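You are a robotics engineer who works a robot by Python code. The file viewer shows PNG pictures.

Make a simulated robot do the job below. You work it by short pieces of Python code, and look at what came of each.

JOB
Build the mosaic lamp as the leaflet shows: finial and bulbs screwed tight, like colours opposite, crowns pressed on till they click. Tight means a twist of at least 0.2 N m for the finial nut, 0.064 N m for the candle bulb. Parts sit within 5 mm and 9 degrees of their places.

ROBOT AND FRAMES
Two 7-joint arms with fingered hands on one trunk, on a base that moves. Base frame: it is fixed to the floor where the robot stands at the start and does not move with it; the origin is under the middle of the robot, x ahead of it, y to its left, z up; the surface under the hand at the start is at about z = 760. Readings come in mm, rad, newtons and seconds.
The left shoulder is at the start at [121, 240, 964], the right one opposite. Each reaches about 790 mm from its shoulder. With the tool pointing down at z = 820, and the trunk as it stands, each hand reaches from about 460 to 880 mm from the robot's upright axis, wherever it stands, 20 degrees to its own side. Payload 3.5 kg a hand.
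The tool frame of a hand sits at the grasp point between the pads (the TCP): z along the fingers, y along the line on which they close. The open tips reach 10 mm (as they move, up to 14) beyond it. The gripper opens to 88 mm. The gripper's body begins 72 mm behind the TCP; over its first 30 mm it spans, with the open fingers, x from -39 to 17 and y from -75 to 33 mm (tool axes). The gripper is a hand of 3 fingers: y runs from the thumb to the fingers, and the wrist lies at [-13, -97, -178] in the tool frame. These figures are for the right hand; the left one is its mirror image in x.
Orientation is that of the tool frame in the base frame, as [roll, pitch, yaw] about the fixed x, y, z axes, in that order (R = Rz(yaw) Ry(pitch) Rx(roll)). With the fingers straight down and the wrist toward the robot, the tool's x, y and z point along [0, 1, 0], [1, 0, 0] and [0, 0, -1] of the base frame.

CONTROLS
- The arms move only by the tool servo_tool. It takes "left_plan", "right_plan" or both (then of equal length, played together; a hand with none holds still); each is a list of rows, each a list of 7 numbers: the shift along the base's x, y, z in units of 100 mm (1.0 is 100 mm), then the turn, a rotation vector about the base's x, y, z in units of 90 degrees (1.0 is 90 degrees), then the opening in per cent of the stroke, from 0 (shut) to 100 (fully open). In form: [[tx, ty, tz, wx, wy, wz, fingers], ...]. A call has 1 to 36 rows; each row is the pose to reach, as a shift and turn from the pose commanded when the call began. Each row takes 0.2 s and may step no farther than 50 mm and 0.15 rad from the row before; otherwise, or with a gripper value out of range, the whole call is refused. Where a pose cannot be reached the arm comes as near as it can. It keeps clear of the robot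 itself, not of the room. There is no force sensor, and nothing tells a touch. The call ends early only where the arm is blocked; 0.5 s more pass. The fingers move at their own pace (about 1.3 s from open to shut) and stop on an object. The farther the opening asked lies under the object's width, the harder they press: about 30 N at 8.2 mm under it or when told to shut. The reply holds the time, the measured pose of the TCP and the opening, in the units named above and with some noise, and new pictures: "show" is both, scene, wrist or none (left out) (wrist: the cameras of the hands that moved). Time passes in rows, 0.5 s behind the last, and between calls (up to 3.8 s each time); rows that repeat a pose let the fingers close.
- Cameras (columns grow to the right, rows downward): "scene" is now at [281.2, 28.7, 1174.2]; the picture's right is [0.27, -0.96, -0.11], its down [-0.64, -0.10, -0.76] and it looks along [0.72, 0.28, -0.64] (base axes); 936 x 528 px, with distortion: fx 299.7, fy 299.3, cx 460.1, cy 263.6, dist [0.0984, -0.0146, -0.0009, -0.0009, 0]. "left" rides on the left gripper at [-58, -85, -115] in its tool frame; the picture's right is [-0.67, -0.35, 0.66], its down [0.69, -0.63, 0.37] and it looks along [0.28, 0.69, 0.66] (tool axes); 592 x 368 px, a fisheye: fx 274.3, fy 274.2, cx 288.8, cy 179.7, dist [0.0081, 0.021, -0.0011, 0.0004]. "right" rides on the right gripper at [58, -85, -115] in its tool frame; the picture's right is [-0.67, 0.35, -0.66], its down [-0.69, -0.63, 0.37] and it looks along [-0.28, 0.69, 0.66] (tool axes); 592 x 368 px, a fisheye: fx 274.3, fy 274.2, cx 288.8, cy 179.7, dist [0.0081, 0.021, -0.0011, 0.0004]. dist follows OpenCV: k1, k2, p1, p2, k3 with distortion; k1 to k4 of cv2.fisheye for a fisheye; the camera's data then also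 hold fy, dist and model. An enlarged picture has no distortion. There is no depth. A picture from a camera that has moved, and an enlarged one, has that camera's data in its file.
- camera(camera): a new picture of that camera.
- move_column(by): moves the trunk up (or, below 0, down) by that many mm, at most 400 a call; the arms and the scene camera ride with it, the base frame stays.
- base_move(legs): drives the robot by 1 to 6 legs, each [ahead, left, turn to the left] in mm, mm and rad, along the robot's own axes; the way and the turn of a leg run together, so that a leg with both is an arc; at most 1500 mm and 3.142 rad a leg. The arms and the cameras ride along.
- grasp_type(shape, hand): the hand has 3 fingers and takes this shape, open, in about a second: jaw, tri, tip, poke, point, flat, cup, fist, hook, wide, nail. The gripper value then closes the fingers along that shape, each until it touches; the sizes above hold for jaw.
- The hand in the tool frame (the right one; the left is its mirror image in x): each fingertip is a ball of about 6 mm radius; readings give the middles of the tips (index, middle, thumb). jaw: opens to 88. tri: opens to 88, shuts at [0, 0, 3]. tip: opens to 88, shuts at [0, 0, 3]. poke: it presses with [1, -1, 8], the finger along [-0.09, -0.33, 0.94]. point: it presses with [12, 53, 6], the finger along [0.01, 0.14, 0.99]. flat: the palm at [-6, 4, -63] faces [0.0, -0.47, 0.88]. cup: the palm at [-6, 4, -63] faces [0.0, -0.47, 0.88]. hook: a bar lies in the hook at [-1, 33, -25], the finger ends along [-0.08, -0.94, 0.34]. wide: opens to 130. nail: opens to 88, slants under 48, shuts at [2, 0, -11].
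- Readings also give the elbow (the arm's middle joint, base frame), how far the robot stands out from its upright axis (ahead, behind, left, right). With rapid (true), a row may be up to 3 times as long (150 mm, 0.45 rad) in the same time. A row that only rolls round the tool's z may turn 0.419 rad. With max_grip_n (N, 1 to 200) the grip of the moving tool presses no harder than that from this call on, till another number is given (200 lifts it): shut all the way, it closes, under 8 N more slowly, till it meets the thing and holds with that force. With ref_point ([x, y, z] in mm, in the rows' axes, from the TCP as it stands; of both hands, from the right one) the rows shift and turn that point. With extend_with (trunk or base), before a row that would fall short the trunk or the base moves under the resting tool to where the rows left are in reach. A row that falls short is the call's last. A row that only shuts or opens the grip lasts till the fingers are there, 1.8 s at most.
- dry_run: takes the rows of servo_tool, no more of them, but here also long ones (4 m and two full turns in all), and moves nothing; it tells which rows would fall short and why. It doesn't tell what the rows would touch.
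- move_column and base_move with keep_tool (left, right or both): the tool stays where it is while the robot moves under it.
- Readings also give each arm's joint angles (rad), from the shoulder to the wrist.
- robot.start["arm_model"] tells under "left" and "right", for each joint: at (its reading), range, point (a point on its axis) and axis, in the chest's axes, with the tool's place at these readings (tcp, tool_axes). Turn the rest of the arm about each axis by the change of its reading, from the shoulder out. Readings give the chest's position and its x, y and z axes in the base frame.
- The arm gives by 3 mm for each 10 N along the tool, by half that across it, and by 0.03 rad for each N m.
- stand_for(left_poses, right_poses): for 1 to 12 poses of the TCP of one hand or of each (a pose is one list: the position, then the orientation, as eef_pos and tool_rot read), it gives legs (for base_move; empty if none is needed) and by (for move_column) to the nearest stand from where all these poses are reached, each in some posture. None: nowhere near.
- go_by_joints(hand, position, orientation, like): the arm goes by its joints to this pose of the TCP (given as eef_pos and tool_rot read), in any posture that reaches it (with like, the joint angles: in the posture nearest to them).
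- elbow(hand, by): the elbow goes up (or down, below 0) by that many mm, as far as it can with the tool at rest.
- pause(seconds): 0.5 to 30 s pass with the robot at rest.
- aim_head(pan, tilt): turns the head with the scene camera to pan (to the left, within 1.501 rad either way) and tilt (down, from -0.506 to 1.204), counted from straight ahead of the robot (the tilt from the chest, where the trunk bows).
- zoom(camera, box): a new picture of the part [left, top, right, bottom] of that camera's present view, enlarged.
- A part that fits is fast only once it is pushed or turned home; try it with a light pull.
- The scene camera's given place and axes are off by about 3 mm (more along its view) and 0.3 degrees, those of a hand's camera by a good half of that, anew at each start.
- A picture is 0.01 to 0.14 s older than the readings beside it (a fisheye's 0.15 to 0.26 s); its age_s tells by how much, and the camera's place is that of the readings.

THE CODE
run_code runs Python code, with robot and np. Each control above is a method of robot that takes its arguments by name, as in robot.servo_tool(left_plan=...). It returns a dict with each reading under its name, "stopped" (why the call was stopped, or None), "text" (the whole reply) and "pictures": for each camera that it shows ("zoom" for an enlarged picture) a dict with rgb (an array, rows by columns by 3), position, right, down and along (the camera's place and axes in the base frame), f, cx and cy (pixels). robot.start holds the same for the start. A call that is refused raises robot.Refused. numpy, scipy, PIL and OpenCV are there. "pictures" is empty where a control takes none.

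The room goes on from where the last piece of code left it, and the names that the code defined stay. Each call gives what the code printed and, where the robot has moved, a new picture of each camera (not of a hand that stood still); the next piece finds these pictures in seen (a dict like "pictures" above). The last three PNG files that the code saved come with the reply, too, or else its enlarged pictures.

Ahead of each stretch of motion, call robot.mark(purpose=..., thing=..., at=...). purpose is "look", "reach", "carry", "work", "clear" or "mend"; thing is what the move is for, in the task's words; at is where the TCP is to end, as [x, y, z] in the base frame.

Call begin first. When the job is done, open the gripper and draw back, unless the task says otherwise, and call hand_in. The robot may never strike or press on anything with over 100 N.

Request:
begin()

```text
The code runs in /workdir/runs/start0.
time: 0.0
left_eef_pos: [414.8, 378.8, 1085.3]
left_tool_rot: [-3.141, -0.002, 1.57]
left_grip_width: 87.6
left_shape: jaw
left_fingertips: [[-4.7, 49.2, 2.4], [9.1, 49.5, 3.1], [-0.2, -50.0, 1.2]]
left_joint angles: [0.155, 1.827, 1.201, 1.906, 2.641, -2.299, 1.449]
left_elbow: [169.4, 524.3, 1056.6]
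right_eef_pos: [549.9, -60.9, 1061.9]
right_tool_rot: [-3.139, 0.002, 1.571]
right_grip_width: 87.5
right_shape: jaw
right_fingertips: [[5.3, 49.6, 3.0], [-9.0, 50.3, 3.3], [-0.9, -49.6, 0.8]]
right_joint angles: [2.55, 1.026, -1.415, 1.733, -2.126, 1.892, -2.485]
right_elbow: [355.0, -338.7, 1176.2]
trunk travel left (down, up): [-75.0, 380.0]
robot x, y, heading: [-2.2, -0.8, 0.003]
stands out: [614.0, 244.0, 592.0, 398.0]
chest position: [85.7, 0.3, 979.0]
chest axes: [[0.9283, -0.0004, -0.3719], [0.0, 1.0, -0.0011], [0.3719, 0.0011, 0.9283]]
head pan, tilt: [0.298, 0.332]
at 0 s; pictures: scene, right, left
```

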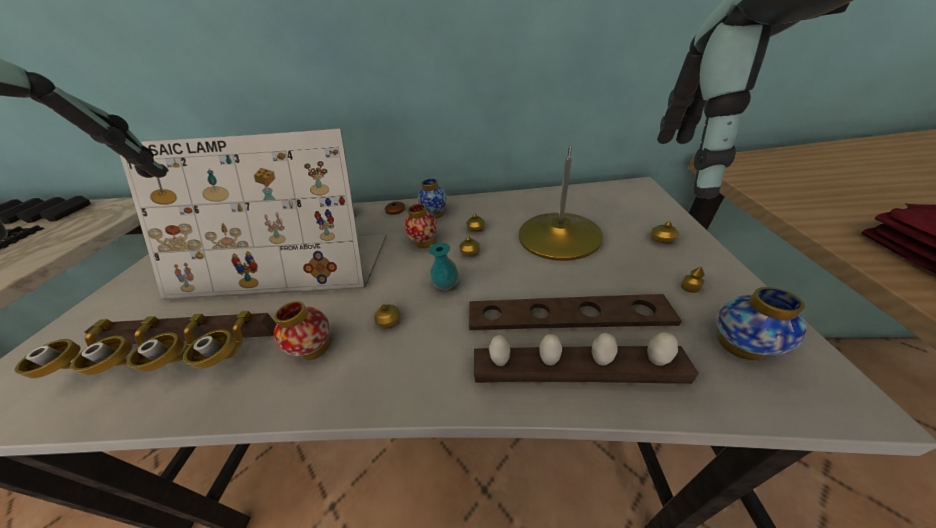

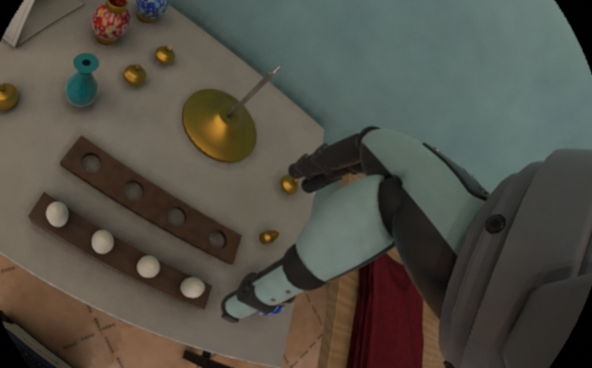

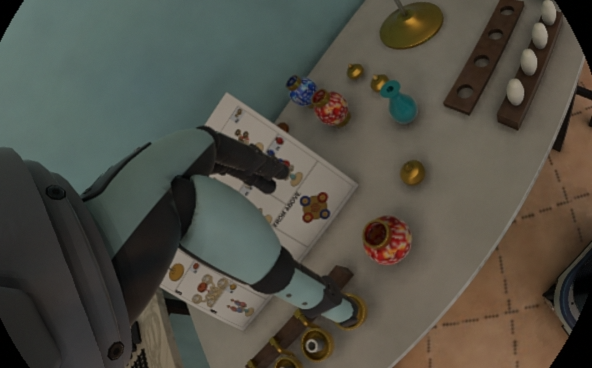

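```python
print(robot.start.keys())
print(robot.start['arm_model'])
from PIL import Image
def z(cam, box, name):
    r = robot.zoom(camera=cam, box=box)
    p = r['pictures']['zoom']
    Image.fromarray(p['rgb']).save(name)
    return p
a=z('scene',[110,120,380,305],'l1.png')
print(a['rgb'].shape,{k:v for k,v in a.items() if k!='rgb'})
b=z('scene',[125,145,245,225],'l2.png')
c=z('scene',[235,140,355,220],'l3.png')
print({k:v for k,v in robot.start['pictures']['scene'].items() if k!='rgb'})
```

```text
dict_keys(['stopped', 'text', 'time', 'left_eef_pos', 'left_tool_rot', 'left_grip_width', 'left_shape', 'left_fingertips', 'left_joint angles', 'left_elbow', 'right_eef_pos', 'right_tool_rot', 'right_grip_width', 'right_shape', 'right_fingertips', 'right_joint angles', 'right_elbow', 'trunk travel left (down, up)', 'robot x, y, heading', 'stands out', 'chest position', 'chest axes', 'head pan, tilt', 'pictures', 'arm_model'])
{'left': {'at': [0.15603, 1.82788, 1.20148, 1.90625, 2.64068, -2.29947, 1.44932], 'range': [[-1.15192, 2.96706], [-0.40143, 2.56563], [-2.56563, 2.56563], [0.03491, 2.51327], [-2.86234, 2.86234], [-2.86234, 2.86234], [-3.00197, 3.00197]], 'point': [[35.5, 171.9, 0.2], [38.6, 239.2, 0.6], [39.1, 326.6, 23.7], [46.2, 523.1, 104.9], [66.1, 496.2, 194.8], [104.0, 388.3, 351.9], [151.1, 388.3, 323.7]], 'axis': [[0.0016, -0.955, -0.2965], [0.9873, -0.0456, 0.1525], [-0.0052, -0.9667, -0.2558], [0.9781, 0.0483, -0.2024], [-0.1948, 0.5555, -0.8084], [-0.8708, -0.1041, -0.4804], [-0.8578, -0.0012, 0.514]], 'slides': [False, False, False, False, False, False, False], 'tcp': [260.6, 375.9, 223.5], 'tool_axes': [[-0.0002, 1.0, 0.002], [0.9267, -0.0006, 0.3757], [0.3757, 0.0019, -0.9267]]}, 'right': {'at': [2.55062, 1.02643, -1.41633, 1.73259, -2.12546, 1.89281, -2.485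], 'range': [[-1.15192, 2.96706], [-0.40143, 2.56563], [-2.56563, 2.56563], [0.03491, 2.51327], [-2.86234, 2.86234], [-2.86234, 2.86234], [-3.00197, 3.00197]], 'point': [[35.7, -174.1, -0.1], [46.6, -230.8, 34.7], [84.0, -271.6, 106.1], [177.9, -341.0, 283.9], [206.0, -262.6, 331.5], [238.3, -77.4, 380.8], [285.5, -77.3, 352.5]], 'axis': [[-0.0008, -0.9557, 0.2945], [0.8327, -0.1637, -0.5289], [0.4134, -0.4517, 0.7906], [-0.8795, 0.0268, 0.4752], [0.1662, 0.9529, 0.2538], [0.1559, 0.6868, -0.7099], [0.8571, 0.0013, -0.5151]], 'slides': [False, False, False, False, False, False, False], 'tcp': [394.7, -64.4, 252.2], 'tool_axes': [[-0.0008, 1.0, 0.0011], [0.9272, 0.0003, 0.3745], [0.3745, 0.0013, -0.9272]]}}
(526, 936, 3) {'position': array([ 281.2,   28.7, 1174.2]), 'right': array([ 0.2725, -0.9561, -0.1081]), 'down': array([-0.6403, -0.0963, -0.7621]), 'along': array([ 0.7182,  0.2769, -0.6384]), 'f': 871.2, 'cx': 1045.0, 'cy': 406.2, 'age_s': 0.034}
{'position': array([ 281.2,   28.7, 1174.2]), 'right': array([ 0.2725, -0.9561, -0.1081]), 'down': array([-0.6403, -0.0963, -0.7621]), 'along': array([ 0.7182,  0.2769, -0.6384]), 'f': 299.7, 'cx': 460.1, 'cy': 263.6, 'fy': 299.3, 'dist': array([ 0.0984, -0.0146, -0.0009, -0.0009,  0.    ]), 'model': 'radial', 'age_s': 0.034}
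at 0 s; pictures: l1.png, l2.png, l3.png
```

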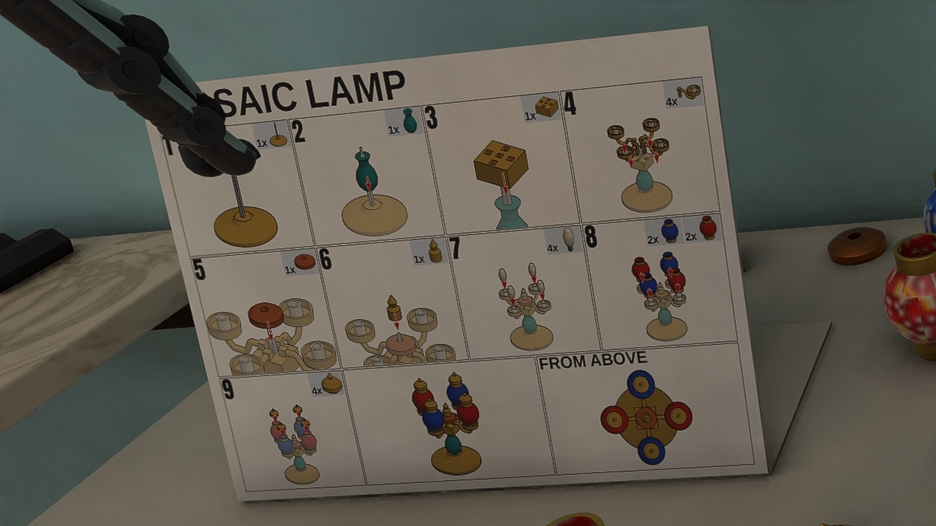

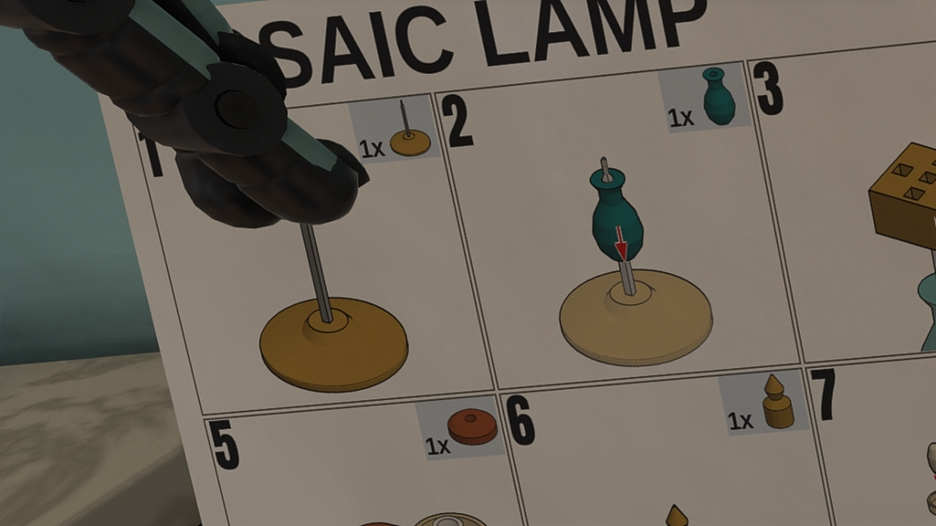

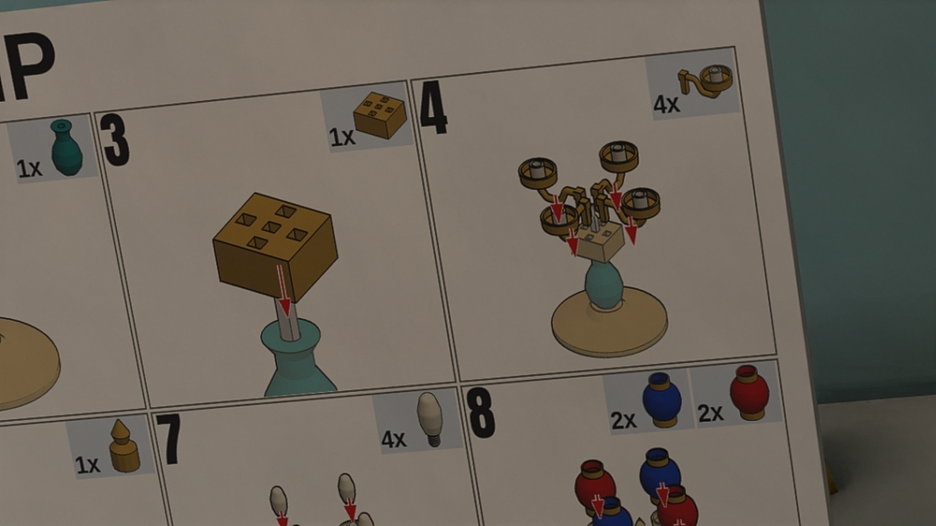

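```python
b=z('scene',[135,195,255,265],'l1.png')
c=z('scene',[240,188,360,258],'l2.png')
c=z('scene',[150,235,370,300],'l3.png')
```

```text
at 0 s; pictures: l1.png, l2.png, l3.png
```

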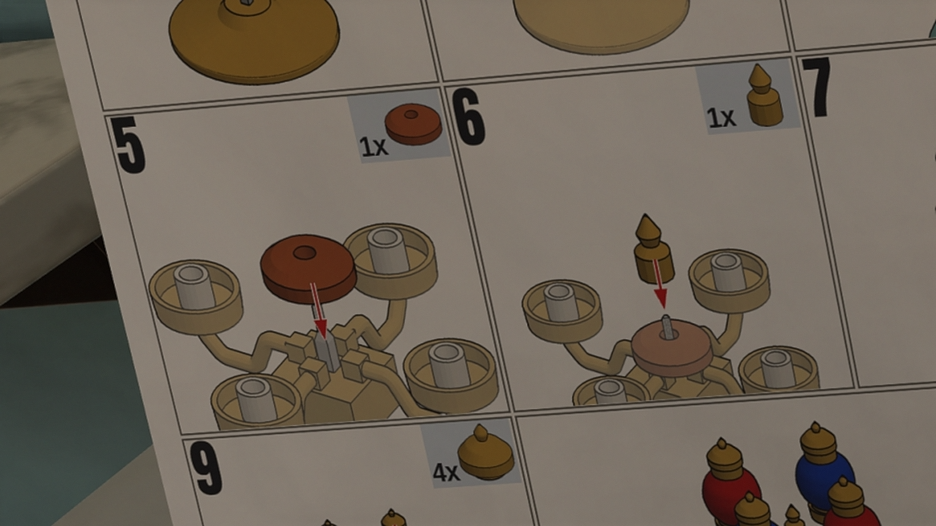

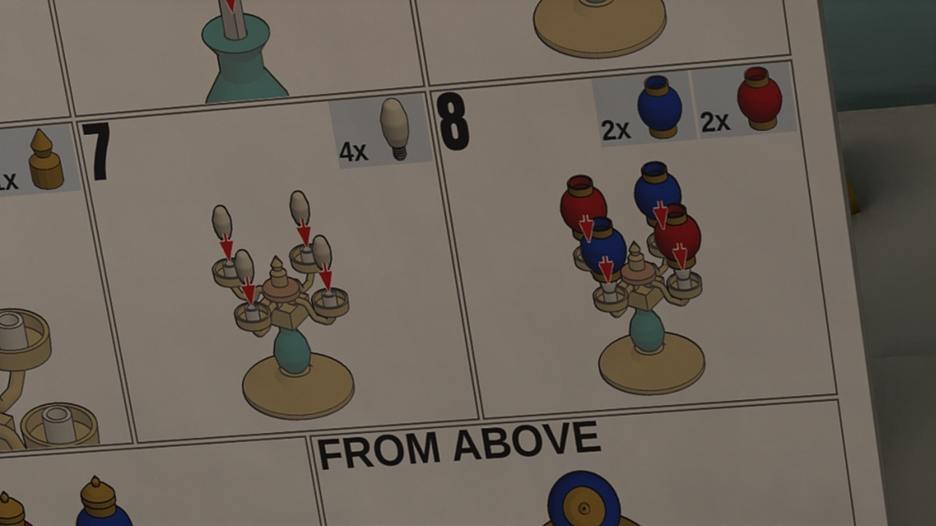

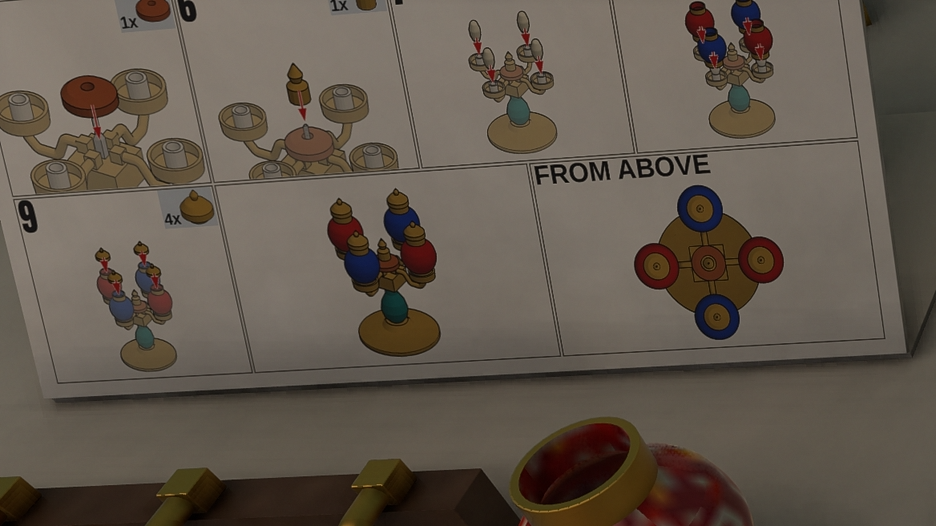

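```python
b=z('scene',[0,290,290,400],'l1.png')
c=z('scene',[340,165,520,305],'l2.png')
c=z('scene',[490,135,730,300],'l3.png')
```

```text
at 0 s; pictures: l1.png, l2.png, l3.png
```

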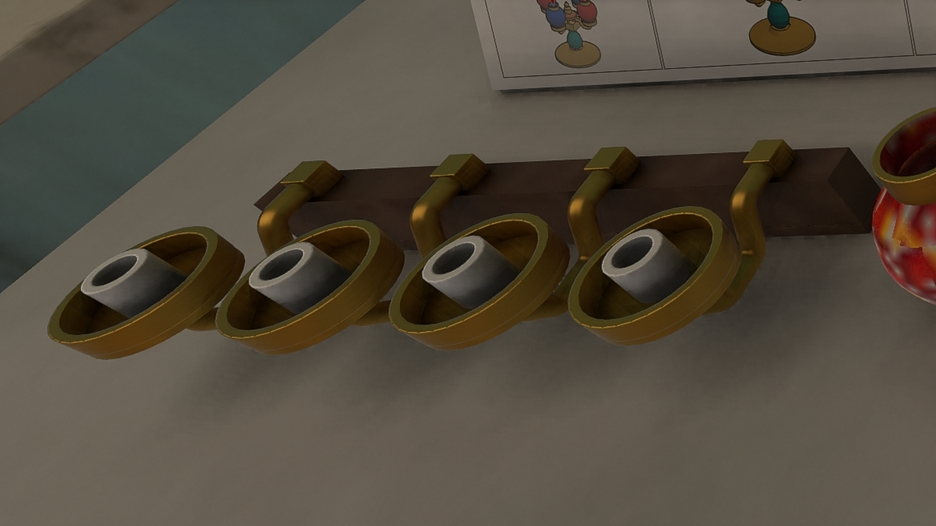

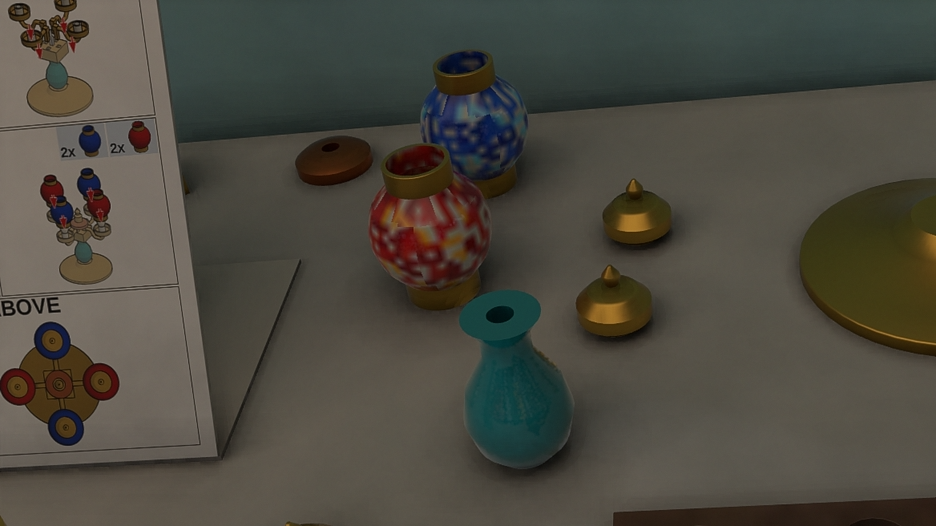

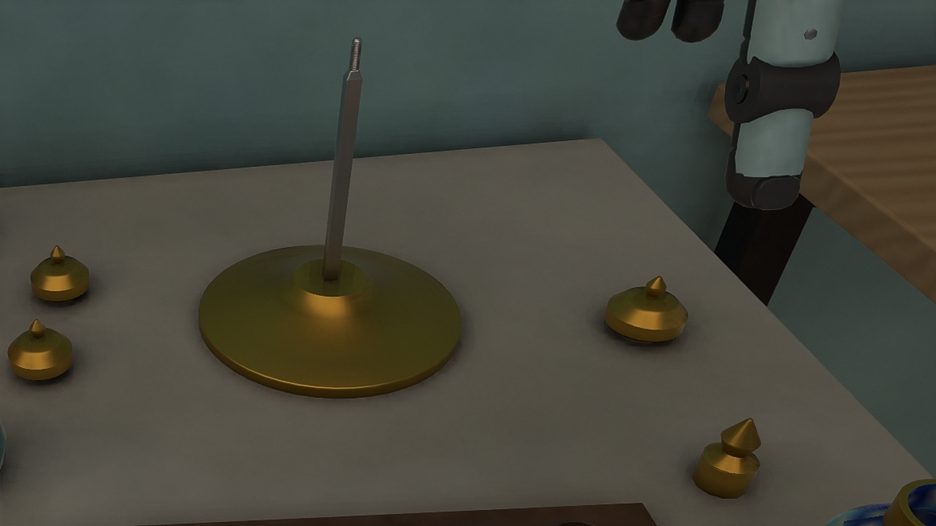

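```python
b=z('scene',[450,275,720,400],'l1.png')
c=z('left',[200,60,420,200],'l2.png')
c=z('left',[220,200,440,368],'l3.png')
for k in ['left','right']:
    print({kk:v for kk,v in robot.start['pictures'][k].items() if kk!='rgb'})
```

```text
{'position': array([ 329.3,  321.4, 1201.3]), 'right': array([-0.3487, -0.6702, -0.6552]), 'down': array([-0.6295,  0.6854, -0.366 ]), 'along': array([ 0.6943,  0.2848, -0.6609]), 'f': 274.3, 'cx': 288.8, 'cy': 179.7, 'fy': 274.2, 'dist': array([ 0.0081,  0.021 , -0.0011,  0.0004]), 'model': 'fisheye', 'age_s': 0.238}
{'position': array([ 466.4,   -4.2, 1177.2]), 'right': array([ 0.3505, -0.6693,  0.6551]), 'down': array([-0.6303, -0.6859, -0.3637]), 'along': array([ 0.6928, -0.2853, -0.6623]), 'f': 274.3, 'cx': 288.8, 'cy': 179.7, 'fy': 274.2, 'dist': array([ 0.0081,  0.021 , -0.0011,  0.0004]), 'model': 'fisheye', 'age_s': 0.216}
at 0 s; pictures: l1.png, l2.png, l3.png
```

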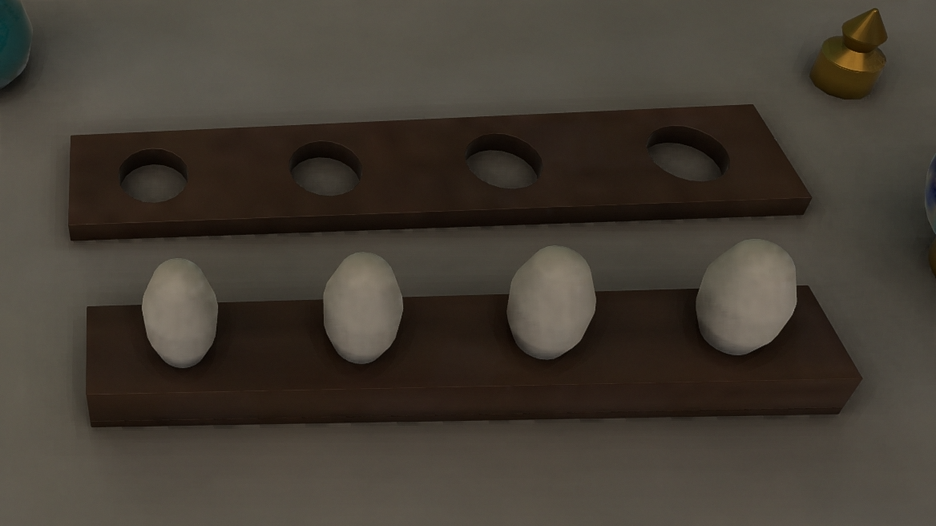

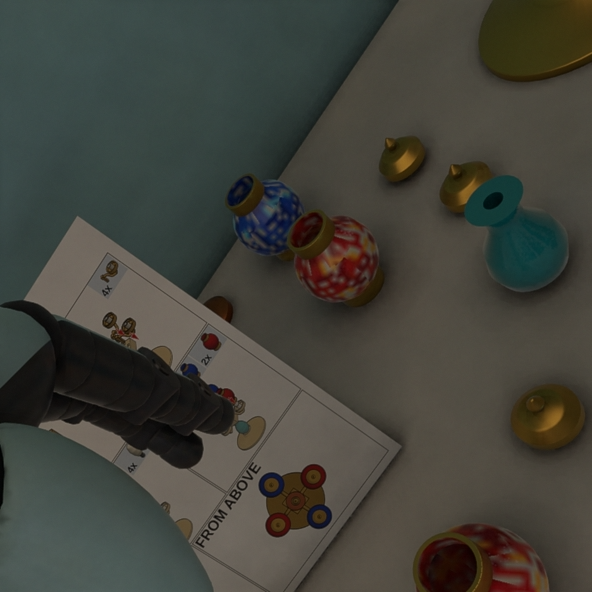

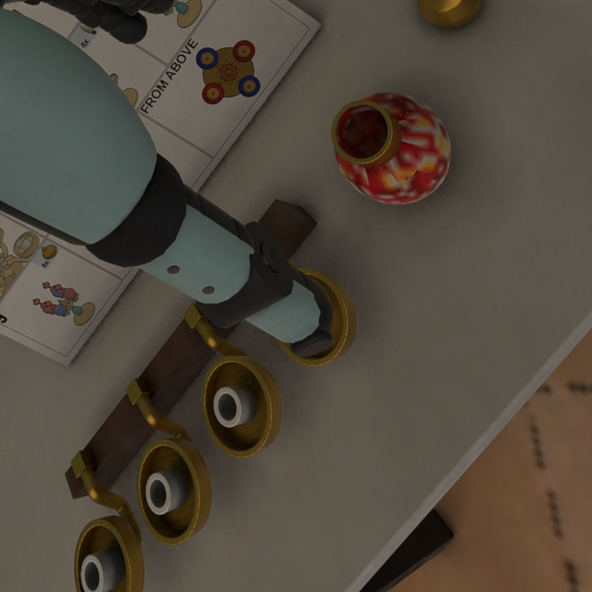

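```python
import cv2, pickle
from scipy.spatial.transform import Rotation as Rot
from scipy.optimize import least_squares
from PIL import Image, ImageDraw
np.set_printoptions(precision=2, suppress=True, linewidth=150)
def Rc(p): return np.array([p['right'],p['down'],p['along']],float).T
def Kof(p): return np.array([[p['f'],0,p['cx']],[0,p.get('fy',p['f']),p['cy']],[0,0,1.]])
def ray(p,u,v):
    m=p.get('model')
    pt=np.array([[[u,v]]],float)
    if m=='fisheye': x,y=cv2.fisheye.undistortPoints(pt,Kof(p),np.array(p['dist'],float))[0,0]
    elif m=='radial': x,y=cv2.undistortPointsIter(pt,Kof(p),np.array(p['dist'],float),None,None,(3,100,1e-9))[0,0]
    else: x,y=(u-p['cx'])/p['f'],(v-p['cy'])/p.get('fy',p['f'])
    d=Rc(p)@np.array([x,y,1.]); return np.array(p['position'],float), d/np.linalg.norm(d)
def proj(p,X):
    X=np.atleast_2d(np.array(X,float)); c=(X-np.array(p['position']))@Rc(p)
    m=p.get('model')
    if m=='fisheye':
        r=np.hypot(c[:,0],c[:,1]); th=np.arctan2(r,c[:,2]); k=p['dist']
        td=th*(1+k[0]*th**2+k[1]*th**4+k[2]*th**6+k[3]*th**8); s=td/np.maximum(r,1e-9)
        return np.c_[p['f']*c[:,0]*s+p['cx'],p['fy']*c[:,1]*s+p['cy']]
    if m=='radial':
        return cv2.projectPoints(c.reshape(-1,1,3),np.zeros(3),np.zeros(3),Kof(p),np.array(p['dist'],float))[0].reshape(-1,2)
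    return np.c_[p['f']*c[:,0]/c[:,2]+p['cx'],p['f']*c[:,1]/c[:,2]+p['cy']]
def onz(p,u,v,z):
    o,d=ray(p,u,v); return o+d*(z-o[2])/d[2]
def tri(*obs):
    A=np.zeros((3,3));b=np.zeros(3);rs=[]
    for p,u,v in obs:
        o,d=ray(p,u,v);M=np.eye(3)-np.outer(d,d);A+=M;b+=M@o;rs.append((o,d))
    X=np.linalg.solve(A,b)
    return X,[round(float(np.linalg.norm(np.cross(X-o,d))),1) for o,d in rs]
def zat(cam,P,half,name=None,pic=None):
    """zoom about world point P; half= half-size in px of the present view"""
    pic=pic or cur[cam]
    u,v=proj(pic,P)[0]
    W,H=pic['rgb'].shape[1],pic['rgb'].shape[0]
    hw=half*(W/H if cam=='scene' else 1)
    box=[int(max(0,u-hw)),int(max(0,v-half)),int(min(W,u+hw)),int(min(H,v+half))]
    p=robot.zoom(camera=cam,box=box)['pictures']['zoom']
    if name: Image.fromarray(p['rgb']).save(name)
    return p
cur=dict(robot.start['pictures'])
S0=dict(cur)
S,L,R=cur['scene'],cur['left'],cur['right']
print('rod tip',tri((S,570,146),(R,279,67)))
print('vase top',tri((S,440,248),(R,86,63),(L,391,90)))
print('bulb1',tri((S,499,349),(R,57,213),(L,515,91)))
print('finial',tri((S,693,280),(R,268,237)))
print('crown',tri((S,387,316),(L,412,172)))
print('crownA',tri((S,469,246),(R,134,74),(L,379,84)))
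print('crownB',tri((S,475,223),(R,164,55),(L,355,72)))
print('crownC',tri((S,664,233),(R,289,184)))
p1=zat('scene',[760,0,850],70,'l1.png')
p2=zat('right',[760,60,850],80,'l2.png')
```

```text
rod tip (array([840.58,  12.34, 970.37]), [1.6, 1.6])
vase top (array([677.55, 218.08, 849.75]), [3.9, 0.3, 3.8])
bulb1 (array([517.15,  82.11, 812.68]), [2.1, 1.4, 3.0])
finial (array([ 723.35, -188.44,  795.61]), [0.9, 0.9])
crown (array([574.04, 295.3 , 769.99]), [0.8, 0.8])
crownA (array([790.59, 199.96, 772.78]), [3.0, 0.7, 2.3])
crownB (array([882.97, 207.68, 773.38]), [2.7, 0.7, 2.3])
crownC (array([ 864.11, -177.32,  788.62]), [0.5, 0.5])
at 0 s; pictures: l1.png, l2.png
```

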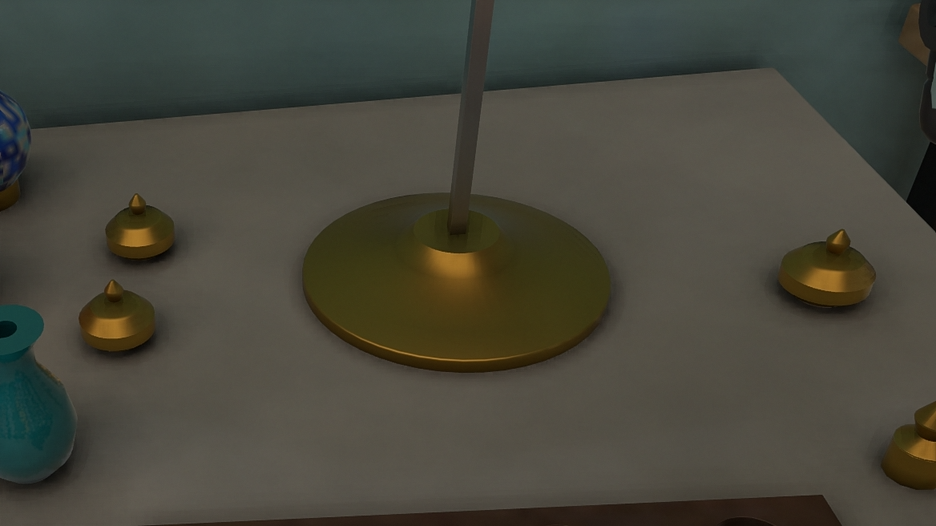

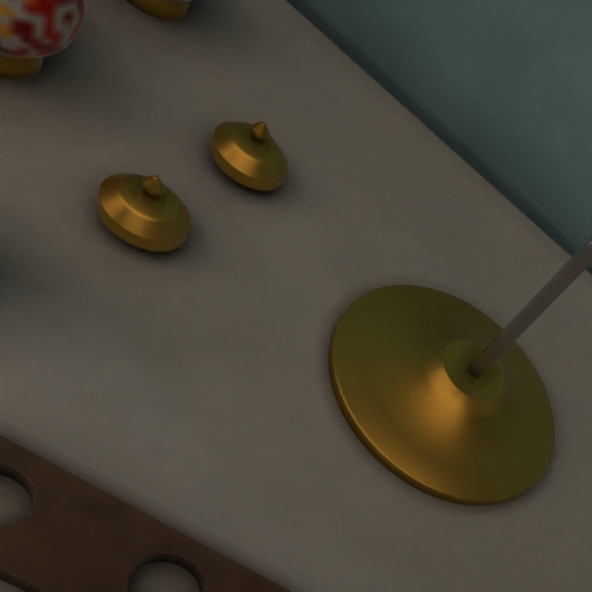

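```python
def side(ps,name):
    ims=[Image.fromarray(p['rgb']) if isinstance(p,dict) else p for p in ps]
    W=sum(i.width for i in ims);H=max(i.height for i in ims)
    o=Image.new('RGB',(W,H));x=0
    for i in ims: o.paste(i,(x,0));x+=i.width
    o.save(name)
def bright(p,g=0.6):
    return Image.fromarray((255*(p['rgb']/255.)**g).astype(np.uint8))
a1=zat('scene',[840,12,950],22);a2=zat('right',[840,12,950],25)
bright(a1).save('l1.png');bright(a2).save('l2.png')
a3=zat('scene',[840,12,790],22);bright(a3).save('l3.png')
for z_ in (750,755,760):
  print(z_,[onz(S,u,v,z_) for u,v in [(0,445),(468,427),(935,445),(652,177),(360,203)]])
```

```text
750 [array([286.91, 740.58, 750.  ]), array([436.91, 110.06, 750.  ]), array([ 549.72, -362.74,  750.  ]), array([1195.53, -216.07,  750.  ]), array([992.54, 603.01, 750.  ])]
755 [array([286.85, 732.19, 755.  ]), array([435.08, 109.1 , 755.  ]), array([ 546.56, -358.12,  755.  ]), array([1184.75, -213.19,  755.  ]), array([984.16, 596.24, 755.  ])]
760 [array([286.78, 723.8 , 760.  ]), array([433.24, 108.14, 760.  ]), array([ 543.39, -353.51,  760.  ]), array([1173.98, -210.3 ,  760.  ]), array([975.77, 589.47, 760.  ])]
at 0 s; pictures: l1.png, l2.png, l3.png
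```

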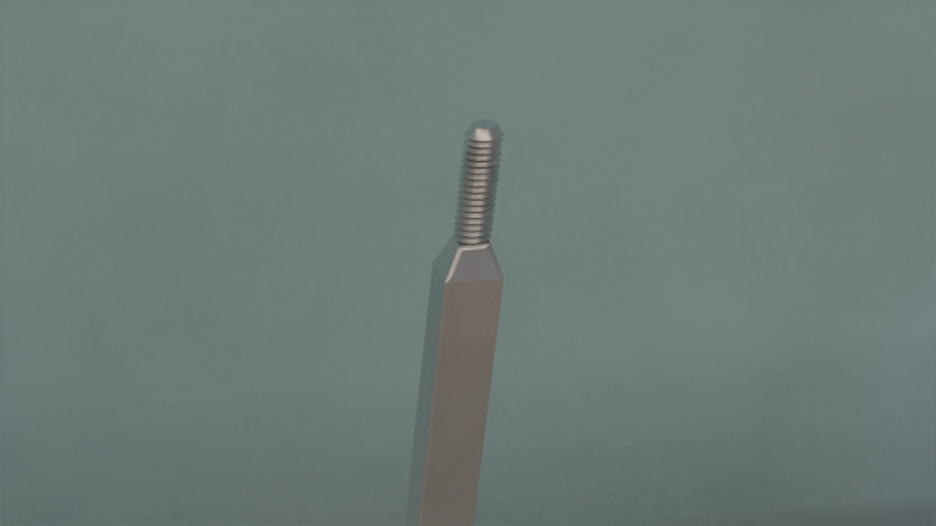

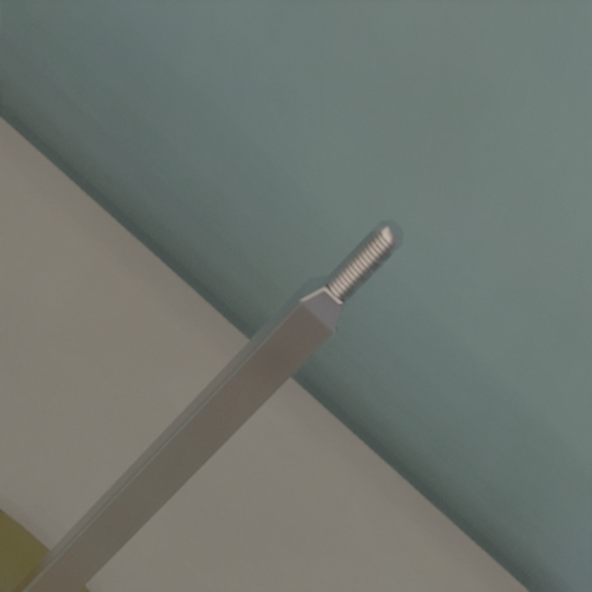

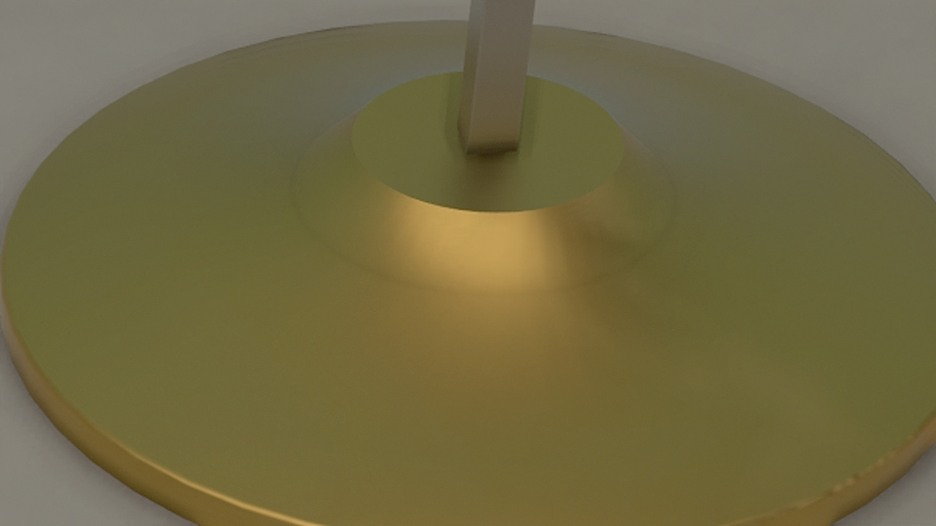

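```python
def grid(p,g=0.6,step=50):
    im=bright(p,g) if isinstance(p,dict) else p
    d=ImageDraw.Draw(im)
    for x in range(0,im.width,step):
        d.line([(x,0),(x,6)],fill=(255,255,0)); 
        if x%100==0: d.text((x+2,6),str(x),fill=(255,255,0))
    for y in range(0,im.height,step):
        d.line([(0,y),(6,y)],fill=(255,255,0));
        if y%100==0: d.text((8,y-4),str(y),fill=(255,255,0))
    return im
V={}
for c,h in (('scene',32),('right',40),('left',40)):
    V[c]=zat(c,[678,218,810],h)
grid(V['scene']).save('l1.png');grid(V['right']).save('l2.png');grid(V['left']).save('l3.png')
```

```text
at 0 s; pictures: l1.png, l2.png, l3.png
```

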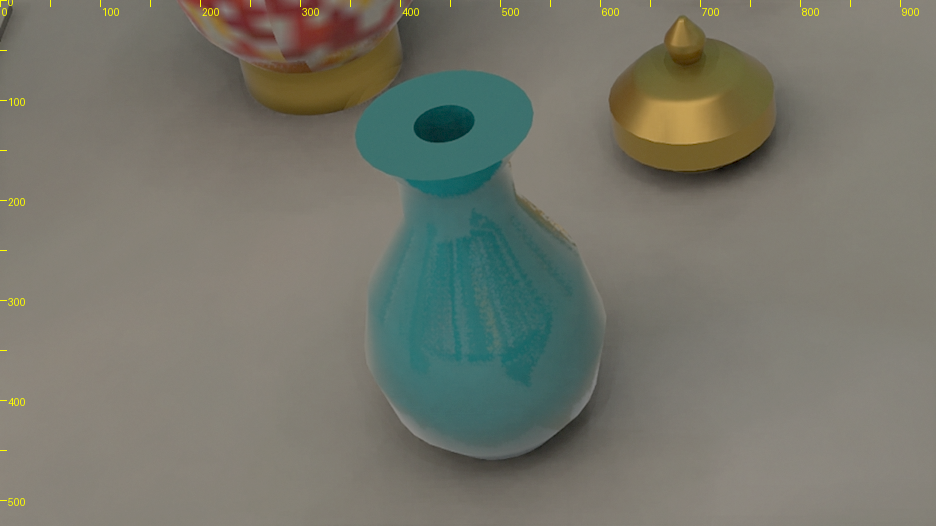

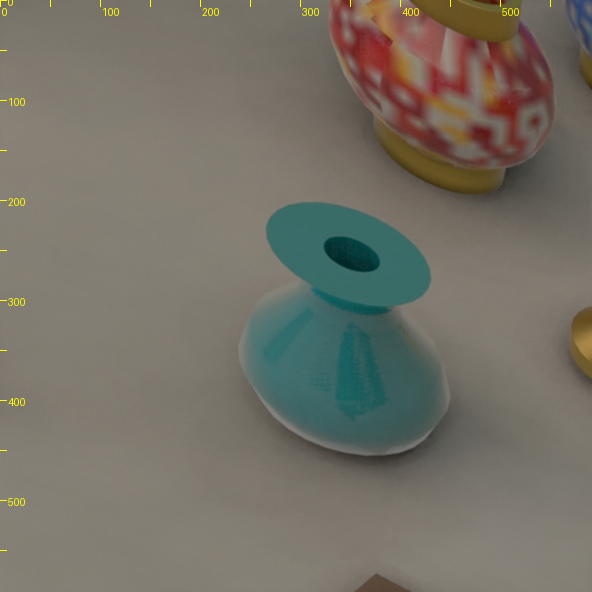

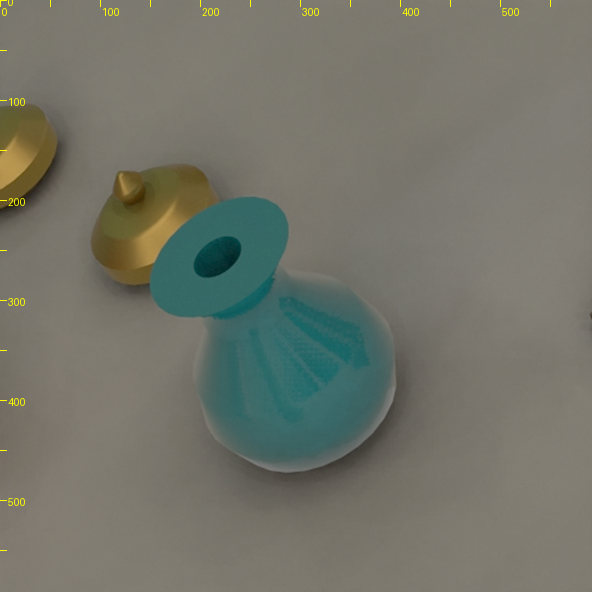

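```python
from scipy.ndimage import map_coordinates, gaussian_filter
def circ(c,r,n=72,a0=0,a1=360,Rm=None):
    t=np.radians(np.linspace(a0,a1,n,endpoint=(a1-a0)<360))
    P=np.c_[r*np.cos(t),r*np.sin(t),0*t]
    if Rm is not None: P=P@Rm.T
    return np.array(c,float)+P
def edge_pts(p,P,w=6,minG=1.5):
    """P: 3D polyline; return edge points & normals"""
    if '_sm' not in p: p['_sm']=np.stack([gaussian_filter(255*(p['rgb'][...,k]/255.)**0.6,1.0) for k in range(3)],-1)
    im=p['_sm'];uv=proj(p,P);t=np.gradient(uv,axis=0);t/=np.linalg.norm(t,axis=1)[:,None]+1e-9;n=np.c_[t[:,1],-t[:,0]]
    s=np.arange(-w,w+.01,.25)
    X=uv[:,None,:]+s[None,:,None]*n[:,None,:]
    prof=np.stack([map_coordinates(im[...,k],[X[...,1],X[...,0]],order=1,mode='nearest') for k in range(3)],-1)
    g=np.linalg.norm(prof[:,4:]-prof[:,:-4],axis=2);ss=s[2:-2]
    g=gaussian_filter(g,(0,2))
    k=g.argmax(1);G=g.max(1)
    ok=(G>minG)&(k>0)&(k<len(ss)-1)&(uv[:,0]>3)&(uv[:,1]>3)&(uv[:,0]<im.shape[1]-3)&(uv[:,1]<im.shape[0]-3)
    return uv+ss[k][:,None]*n,n,ok
def fitmodel(fn,x0,ws=(10,5,3),prior=None,minG=1.5):
    """fn(x)-> list of (pic, polyline3D)"""
    x=np.array(x0,float)
    for w in ws:
        E=[edge_pts(p,P,w,minG) for p,P in fn(x)]
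        def res(y):
            o=[(((proj(p,P)-e)*n).sum(1))[ok] for (p,P),(e,n,ok) in zip(fn(y),E)]
            if prior is not None: o.append((y-np.array(x0))/np.array(prior))
            return np.concatenate(o)
        s=least_squares(res,x,loss='cauchy',f_scale=0.7);x=s.x
    return x,float(np.median(np.abs(s.fun))),len(s.fun)
def over(p,polys,col=(255,0,255),im=None,pts=False):
    im=im or grid(p);d=ImageDraw.Draw(im)
    for P in polys:
        uv=proj(p,P)
        if pts or len(uv)==1:
            for u,v in uv: d.ellipse([u-1,v-1,u+1,v+1],fill=col)
        else: d.line([tuple(q) for q in uv],fill=col,width=1)
    return im
X,e=tri((V['scene'],444,124),(V['right'],351,254),(V['left'],217,257));print(X,e)
for c in V:
    x,m,n=fitmodel(lambda x:[(V[c],circ([x[0],x[1],X[2]],x[2])),(V[c],circ([x[0],x[1],X[2]],x[3]))],[X[0],X[1],20,7],ws=(20,8,3))
    print(c,x,m,n)
```

```text
[677.81 218.74 849.76] [1.5, 0.4, 1.6]
scene [680.2  218.8   19.91   6.81] 0.029056893547014122 143
right [678.25 219.23  19.8    6.73] 0.02087090244078013 144
left [675.79 219.33  19.96   6.81] 0.008582535803919124 142
at 0 s; pictures: none, as the robot has not moved
```

```python
import time
for i in range(3):
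    t=time.time();r=robot.camera(camera='right');p=r['pictures']['right'];print(time.time()-t,list(r.keys()),p['position'],np.array(p['along'])*1000)
print(r['text'])
for i in range(3):
    r=robot.camera(camera='scene');p=r['pictures']['scene'];print(p['position'],np.array(p['along'])*1000)
print([m for m in dir(robot) if not m.startswith('_')])
```

```text
1.7563817501068115 ['stopped', 'text', 'taken', 'pictures'] [ 466.4   -4.2 1177.2] [ 692.8 -285.3 -662.3]
1.5837104320526123 ['stopped', 'text', 'taken', 'pictures'] [ 466.4   -4.2 1177.2] [ 692.8 -285.3 -662.3]
0.711599588394165 ['stopped', 'text', 'taken', 'pictures'] [ 466.4   -4.2 1177.2] [ 692.8 -285.3 -662.3]
taken
[ 281.2   28.7 1174.2] [ 718.2  276.9 -638.4]
[ 281.2   28.7 1174.2] [ 718.2  276.9 -638.4]
[ 281.2   28.7 1174.2] [ 718.2  276.9 -638.4]
['Refused', 'start']
at 0 s; pictures: none, as the robot has not moved
```

```python
B={}
for c,h in (('scene',32),('right',48),('left',45)):
    B[c]=zat(c,[840,12,775],h)
grid(B['scene']).save('l1.png');grid(B['right']).save('l2.png');grid(B['left']).save('l3.png')
print(tri((a1,485,125),(a2,390,231)))
```

```text
(array([856.55,  12.06, 964.62]), [0.7, 0.7])
at 0 s; pictures: l1.png, l2.png, l3.png
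```

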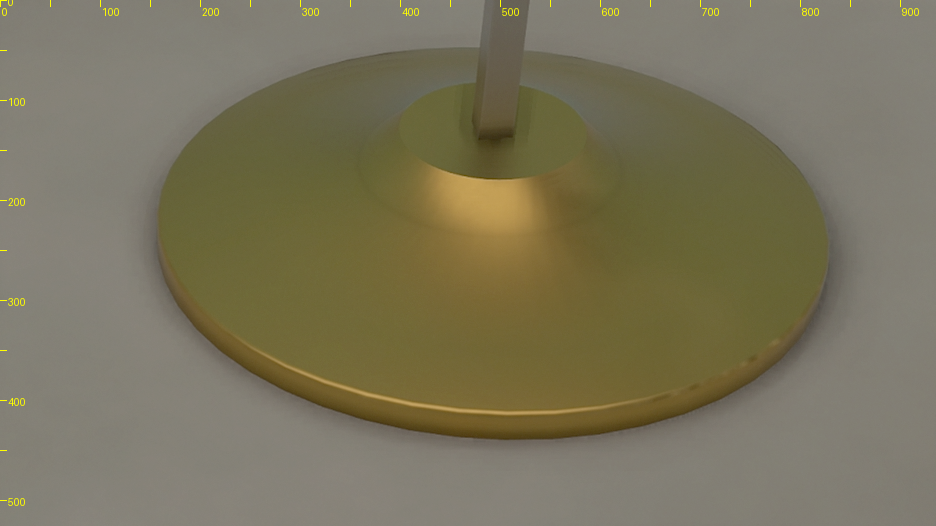

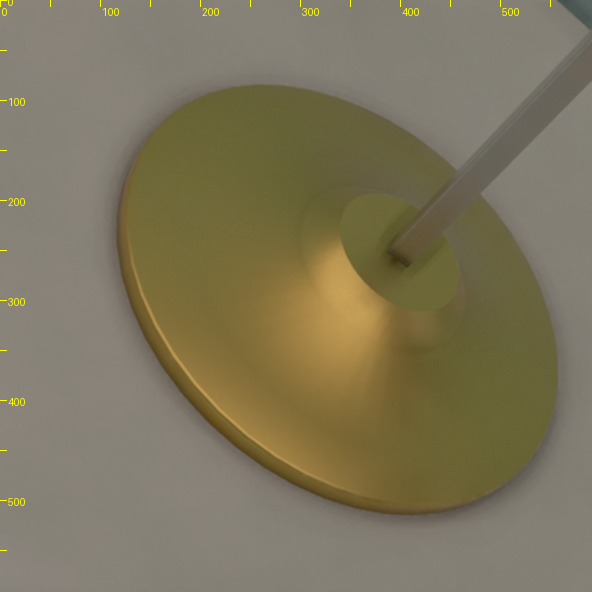

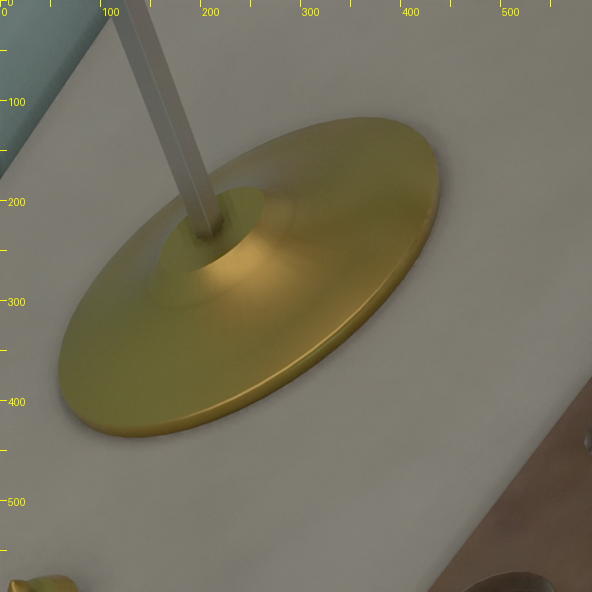

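```python
X,e=tri((B['scene'],495,130),(B['right'],400,252),(B['left'],212,229));print(X,e)
OBS=[]
def addobs(name,cam,p,P=None,uv=None):
    if uv is None: uv=proj(p,P)[0]
    OBS.append((name,cam,{k:v for k,v in p.items() if k not in('rgb','_sm')},np.array(uv,float)))
for c in V:
    x,m,n=fitmodel(lambda x:[(V[c],circ([x[0],x[1],849.8],x[2])),(V[c],circ([x[0],x[1],849.8],x[3]))],[678,219,20,6.8],ws=(20,8,3))
    addobs('vasetop',c,V[c],[x[0],x[1],849.8])
for c,uv in (('scene',(495,130)),('right',(400,252)),('left',(212,229))):
    q=onz(B[c],*uv,X[2])
    x,m,n=fitmodel(lambda x:[(B[c],circ([x[0],x[1],X[2]],x[2]))],[q[0],q[1],22],ws=(8,4,3),minG=0.8)
    print(c,x,m,n); addobs('basetop',c,B[c],[x[0],x[1],X[2]])
    x2,m,n=fitmodel(lambda y:[(B[c],circ([x[0],x[1],y[0]],y[1],a0=110,a1=250))],[758,80],ws=(15,8,3))
    print('  bottom',x2,m,n)
Hh={}
for c,h in (('scene',62),('right',95),('left',70)):
    Hh[c]=zat(c,[610,0,770],h)
grid(Hh['scene']).save('l1.png');grid(Hh['right']).save('l2.png');grid(Hh['left']).save('l3.png')
```

```text
[868.41  11.39 797.57] [1.8, 0.2, 1.9]
scene [871.91  11.73  23.87] 0.24136067430701505 67
  bottom [762.65  87.59] 0.2387804029955829 72
right [868.88  11.49  23.77] 0.23261568528050158 69
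  bottom [771.65  87.61] 0.31472636159090117 57
left [865.79  13.4   23.78] 0.2292314560964725 63
  bottom [763.04  87.92] 0.11264529904029855 64
at 0 s; pictures: l1.png, l2.png, l3.png
```

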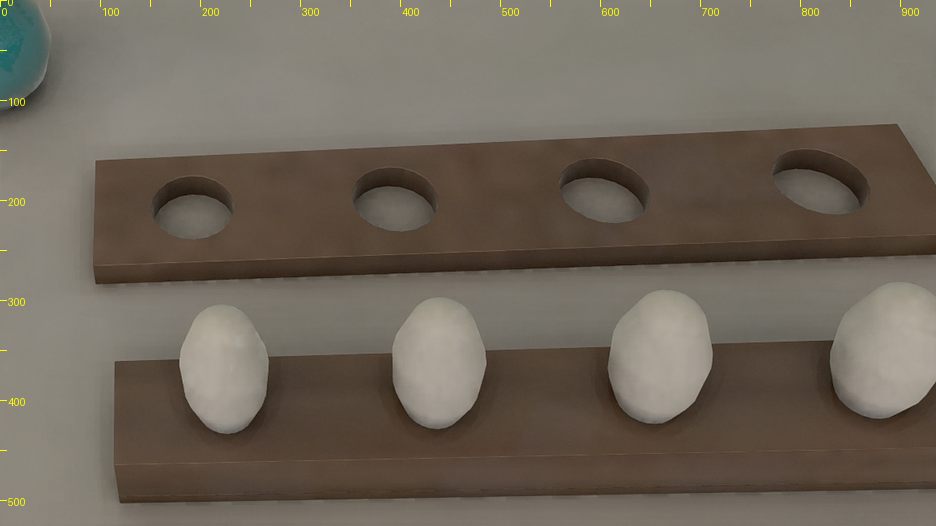

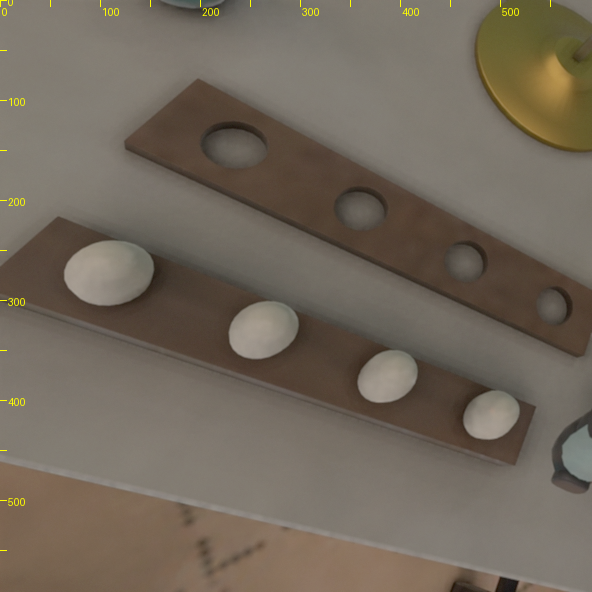

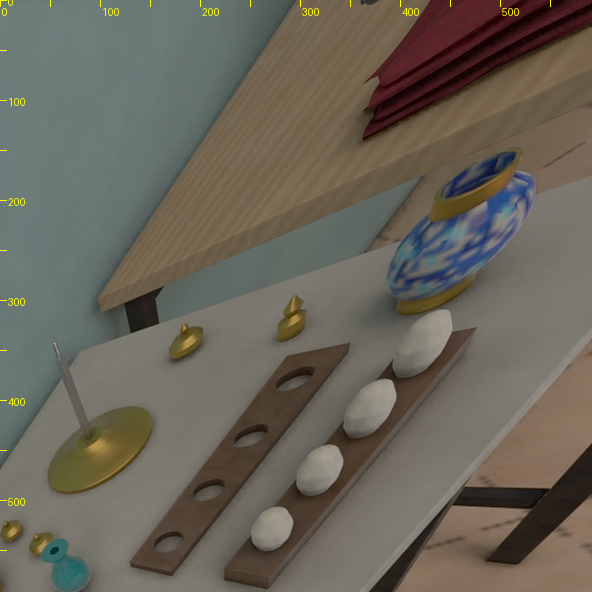

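```python
hs={'scene':[(192,207),(395,199),(604,190),(821,181)],'right':[(234,144),(360,208),(465,261),(554,305)],'left':[(169,542),(209,490),(251,436),(295,378)]}
for i in range(4):
    X,e=tri(*[(Hh[c],*hs[c][i]) for c in hs]);print(X,e)
    for c in hs:
        q=onz(Hh[c],*hs[c][i],X[2])
        x,m,n=fitmodel(lambda x:[(Hh[c],circ([x[0],x[1],X[2]],x[2]))],[q[0],q[1],15],ws=(4,3,2),minG=0.8)
        print('  ',c,x,round(m,2),n); addobs('hole%d'%i,c,Hh[c],[x[0],x[1],X[2]])
G={}
for c,h in (('scene',45),('right',50),('left',50)):
    G[c]=zat(c,[870,290,800],h)
grid(G['scene']).save('l1.png');grid(G['right']).save('l2.png');grid(G['left']).save('l3.png')
```

```text
[611.57 112.44 773.48] [2.5, 1.3, 3.3]
   scene [614.65 111.73  16.42] 0.18 63
   right [612.82 112.94  16.22] 0.25 68
   left [606.87 117.37  12.07] 0.23 61
[628.94  35.02 774.89] [2.6, 1.1, 3.0]
   scene [631.12  33.99  15.37] 0.32 42
   right [629.14  36.26  15.08] 0.22 38
   left [626.98  36.64  16.17] 0.23 72
[646.45 -41.89 775.9 ] [2.9, 0.9, 3.2]
   scene [650.21 -43.23  16.39] 0.24 63
   right [645.63 -41.32  13.8 ] 0.33 50
   left [644.41 -40.45  16.05] 0.04 68
[ 663.88 -118.49  777.97] [2.5, 1.1, 2.7]
   scene [ 667.   -119.86   16.34] 0.26 64
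   right [ 664.8  -118.18   15.91] 0.13 61
   left [ 661.09 -115.91   15.96] 0.25 71
at 0 s; pictures: l1.png, l2.png, l3.png
```

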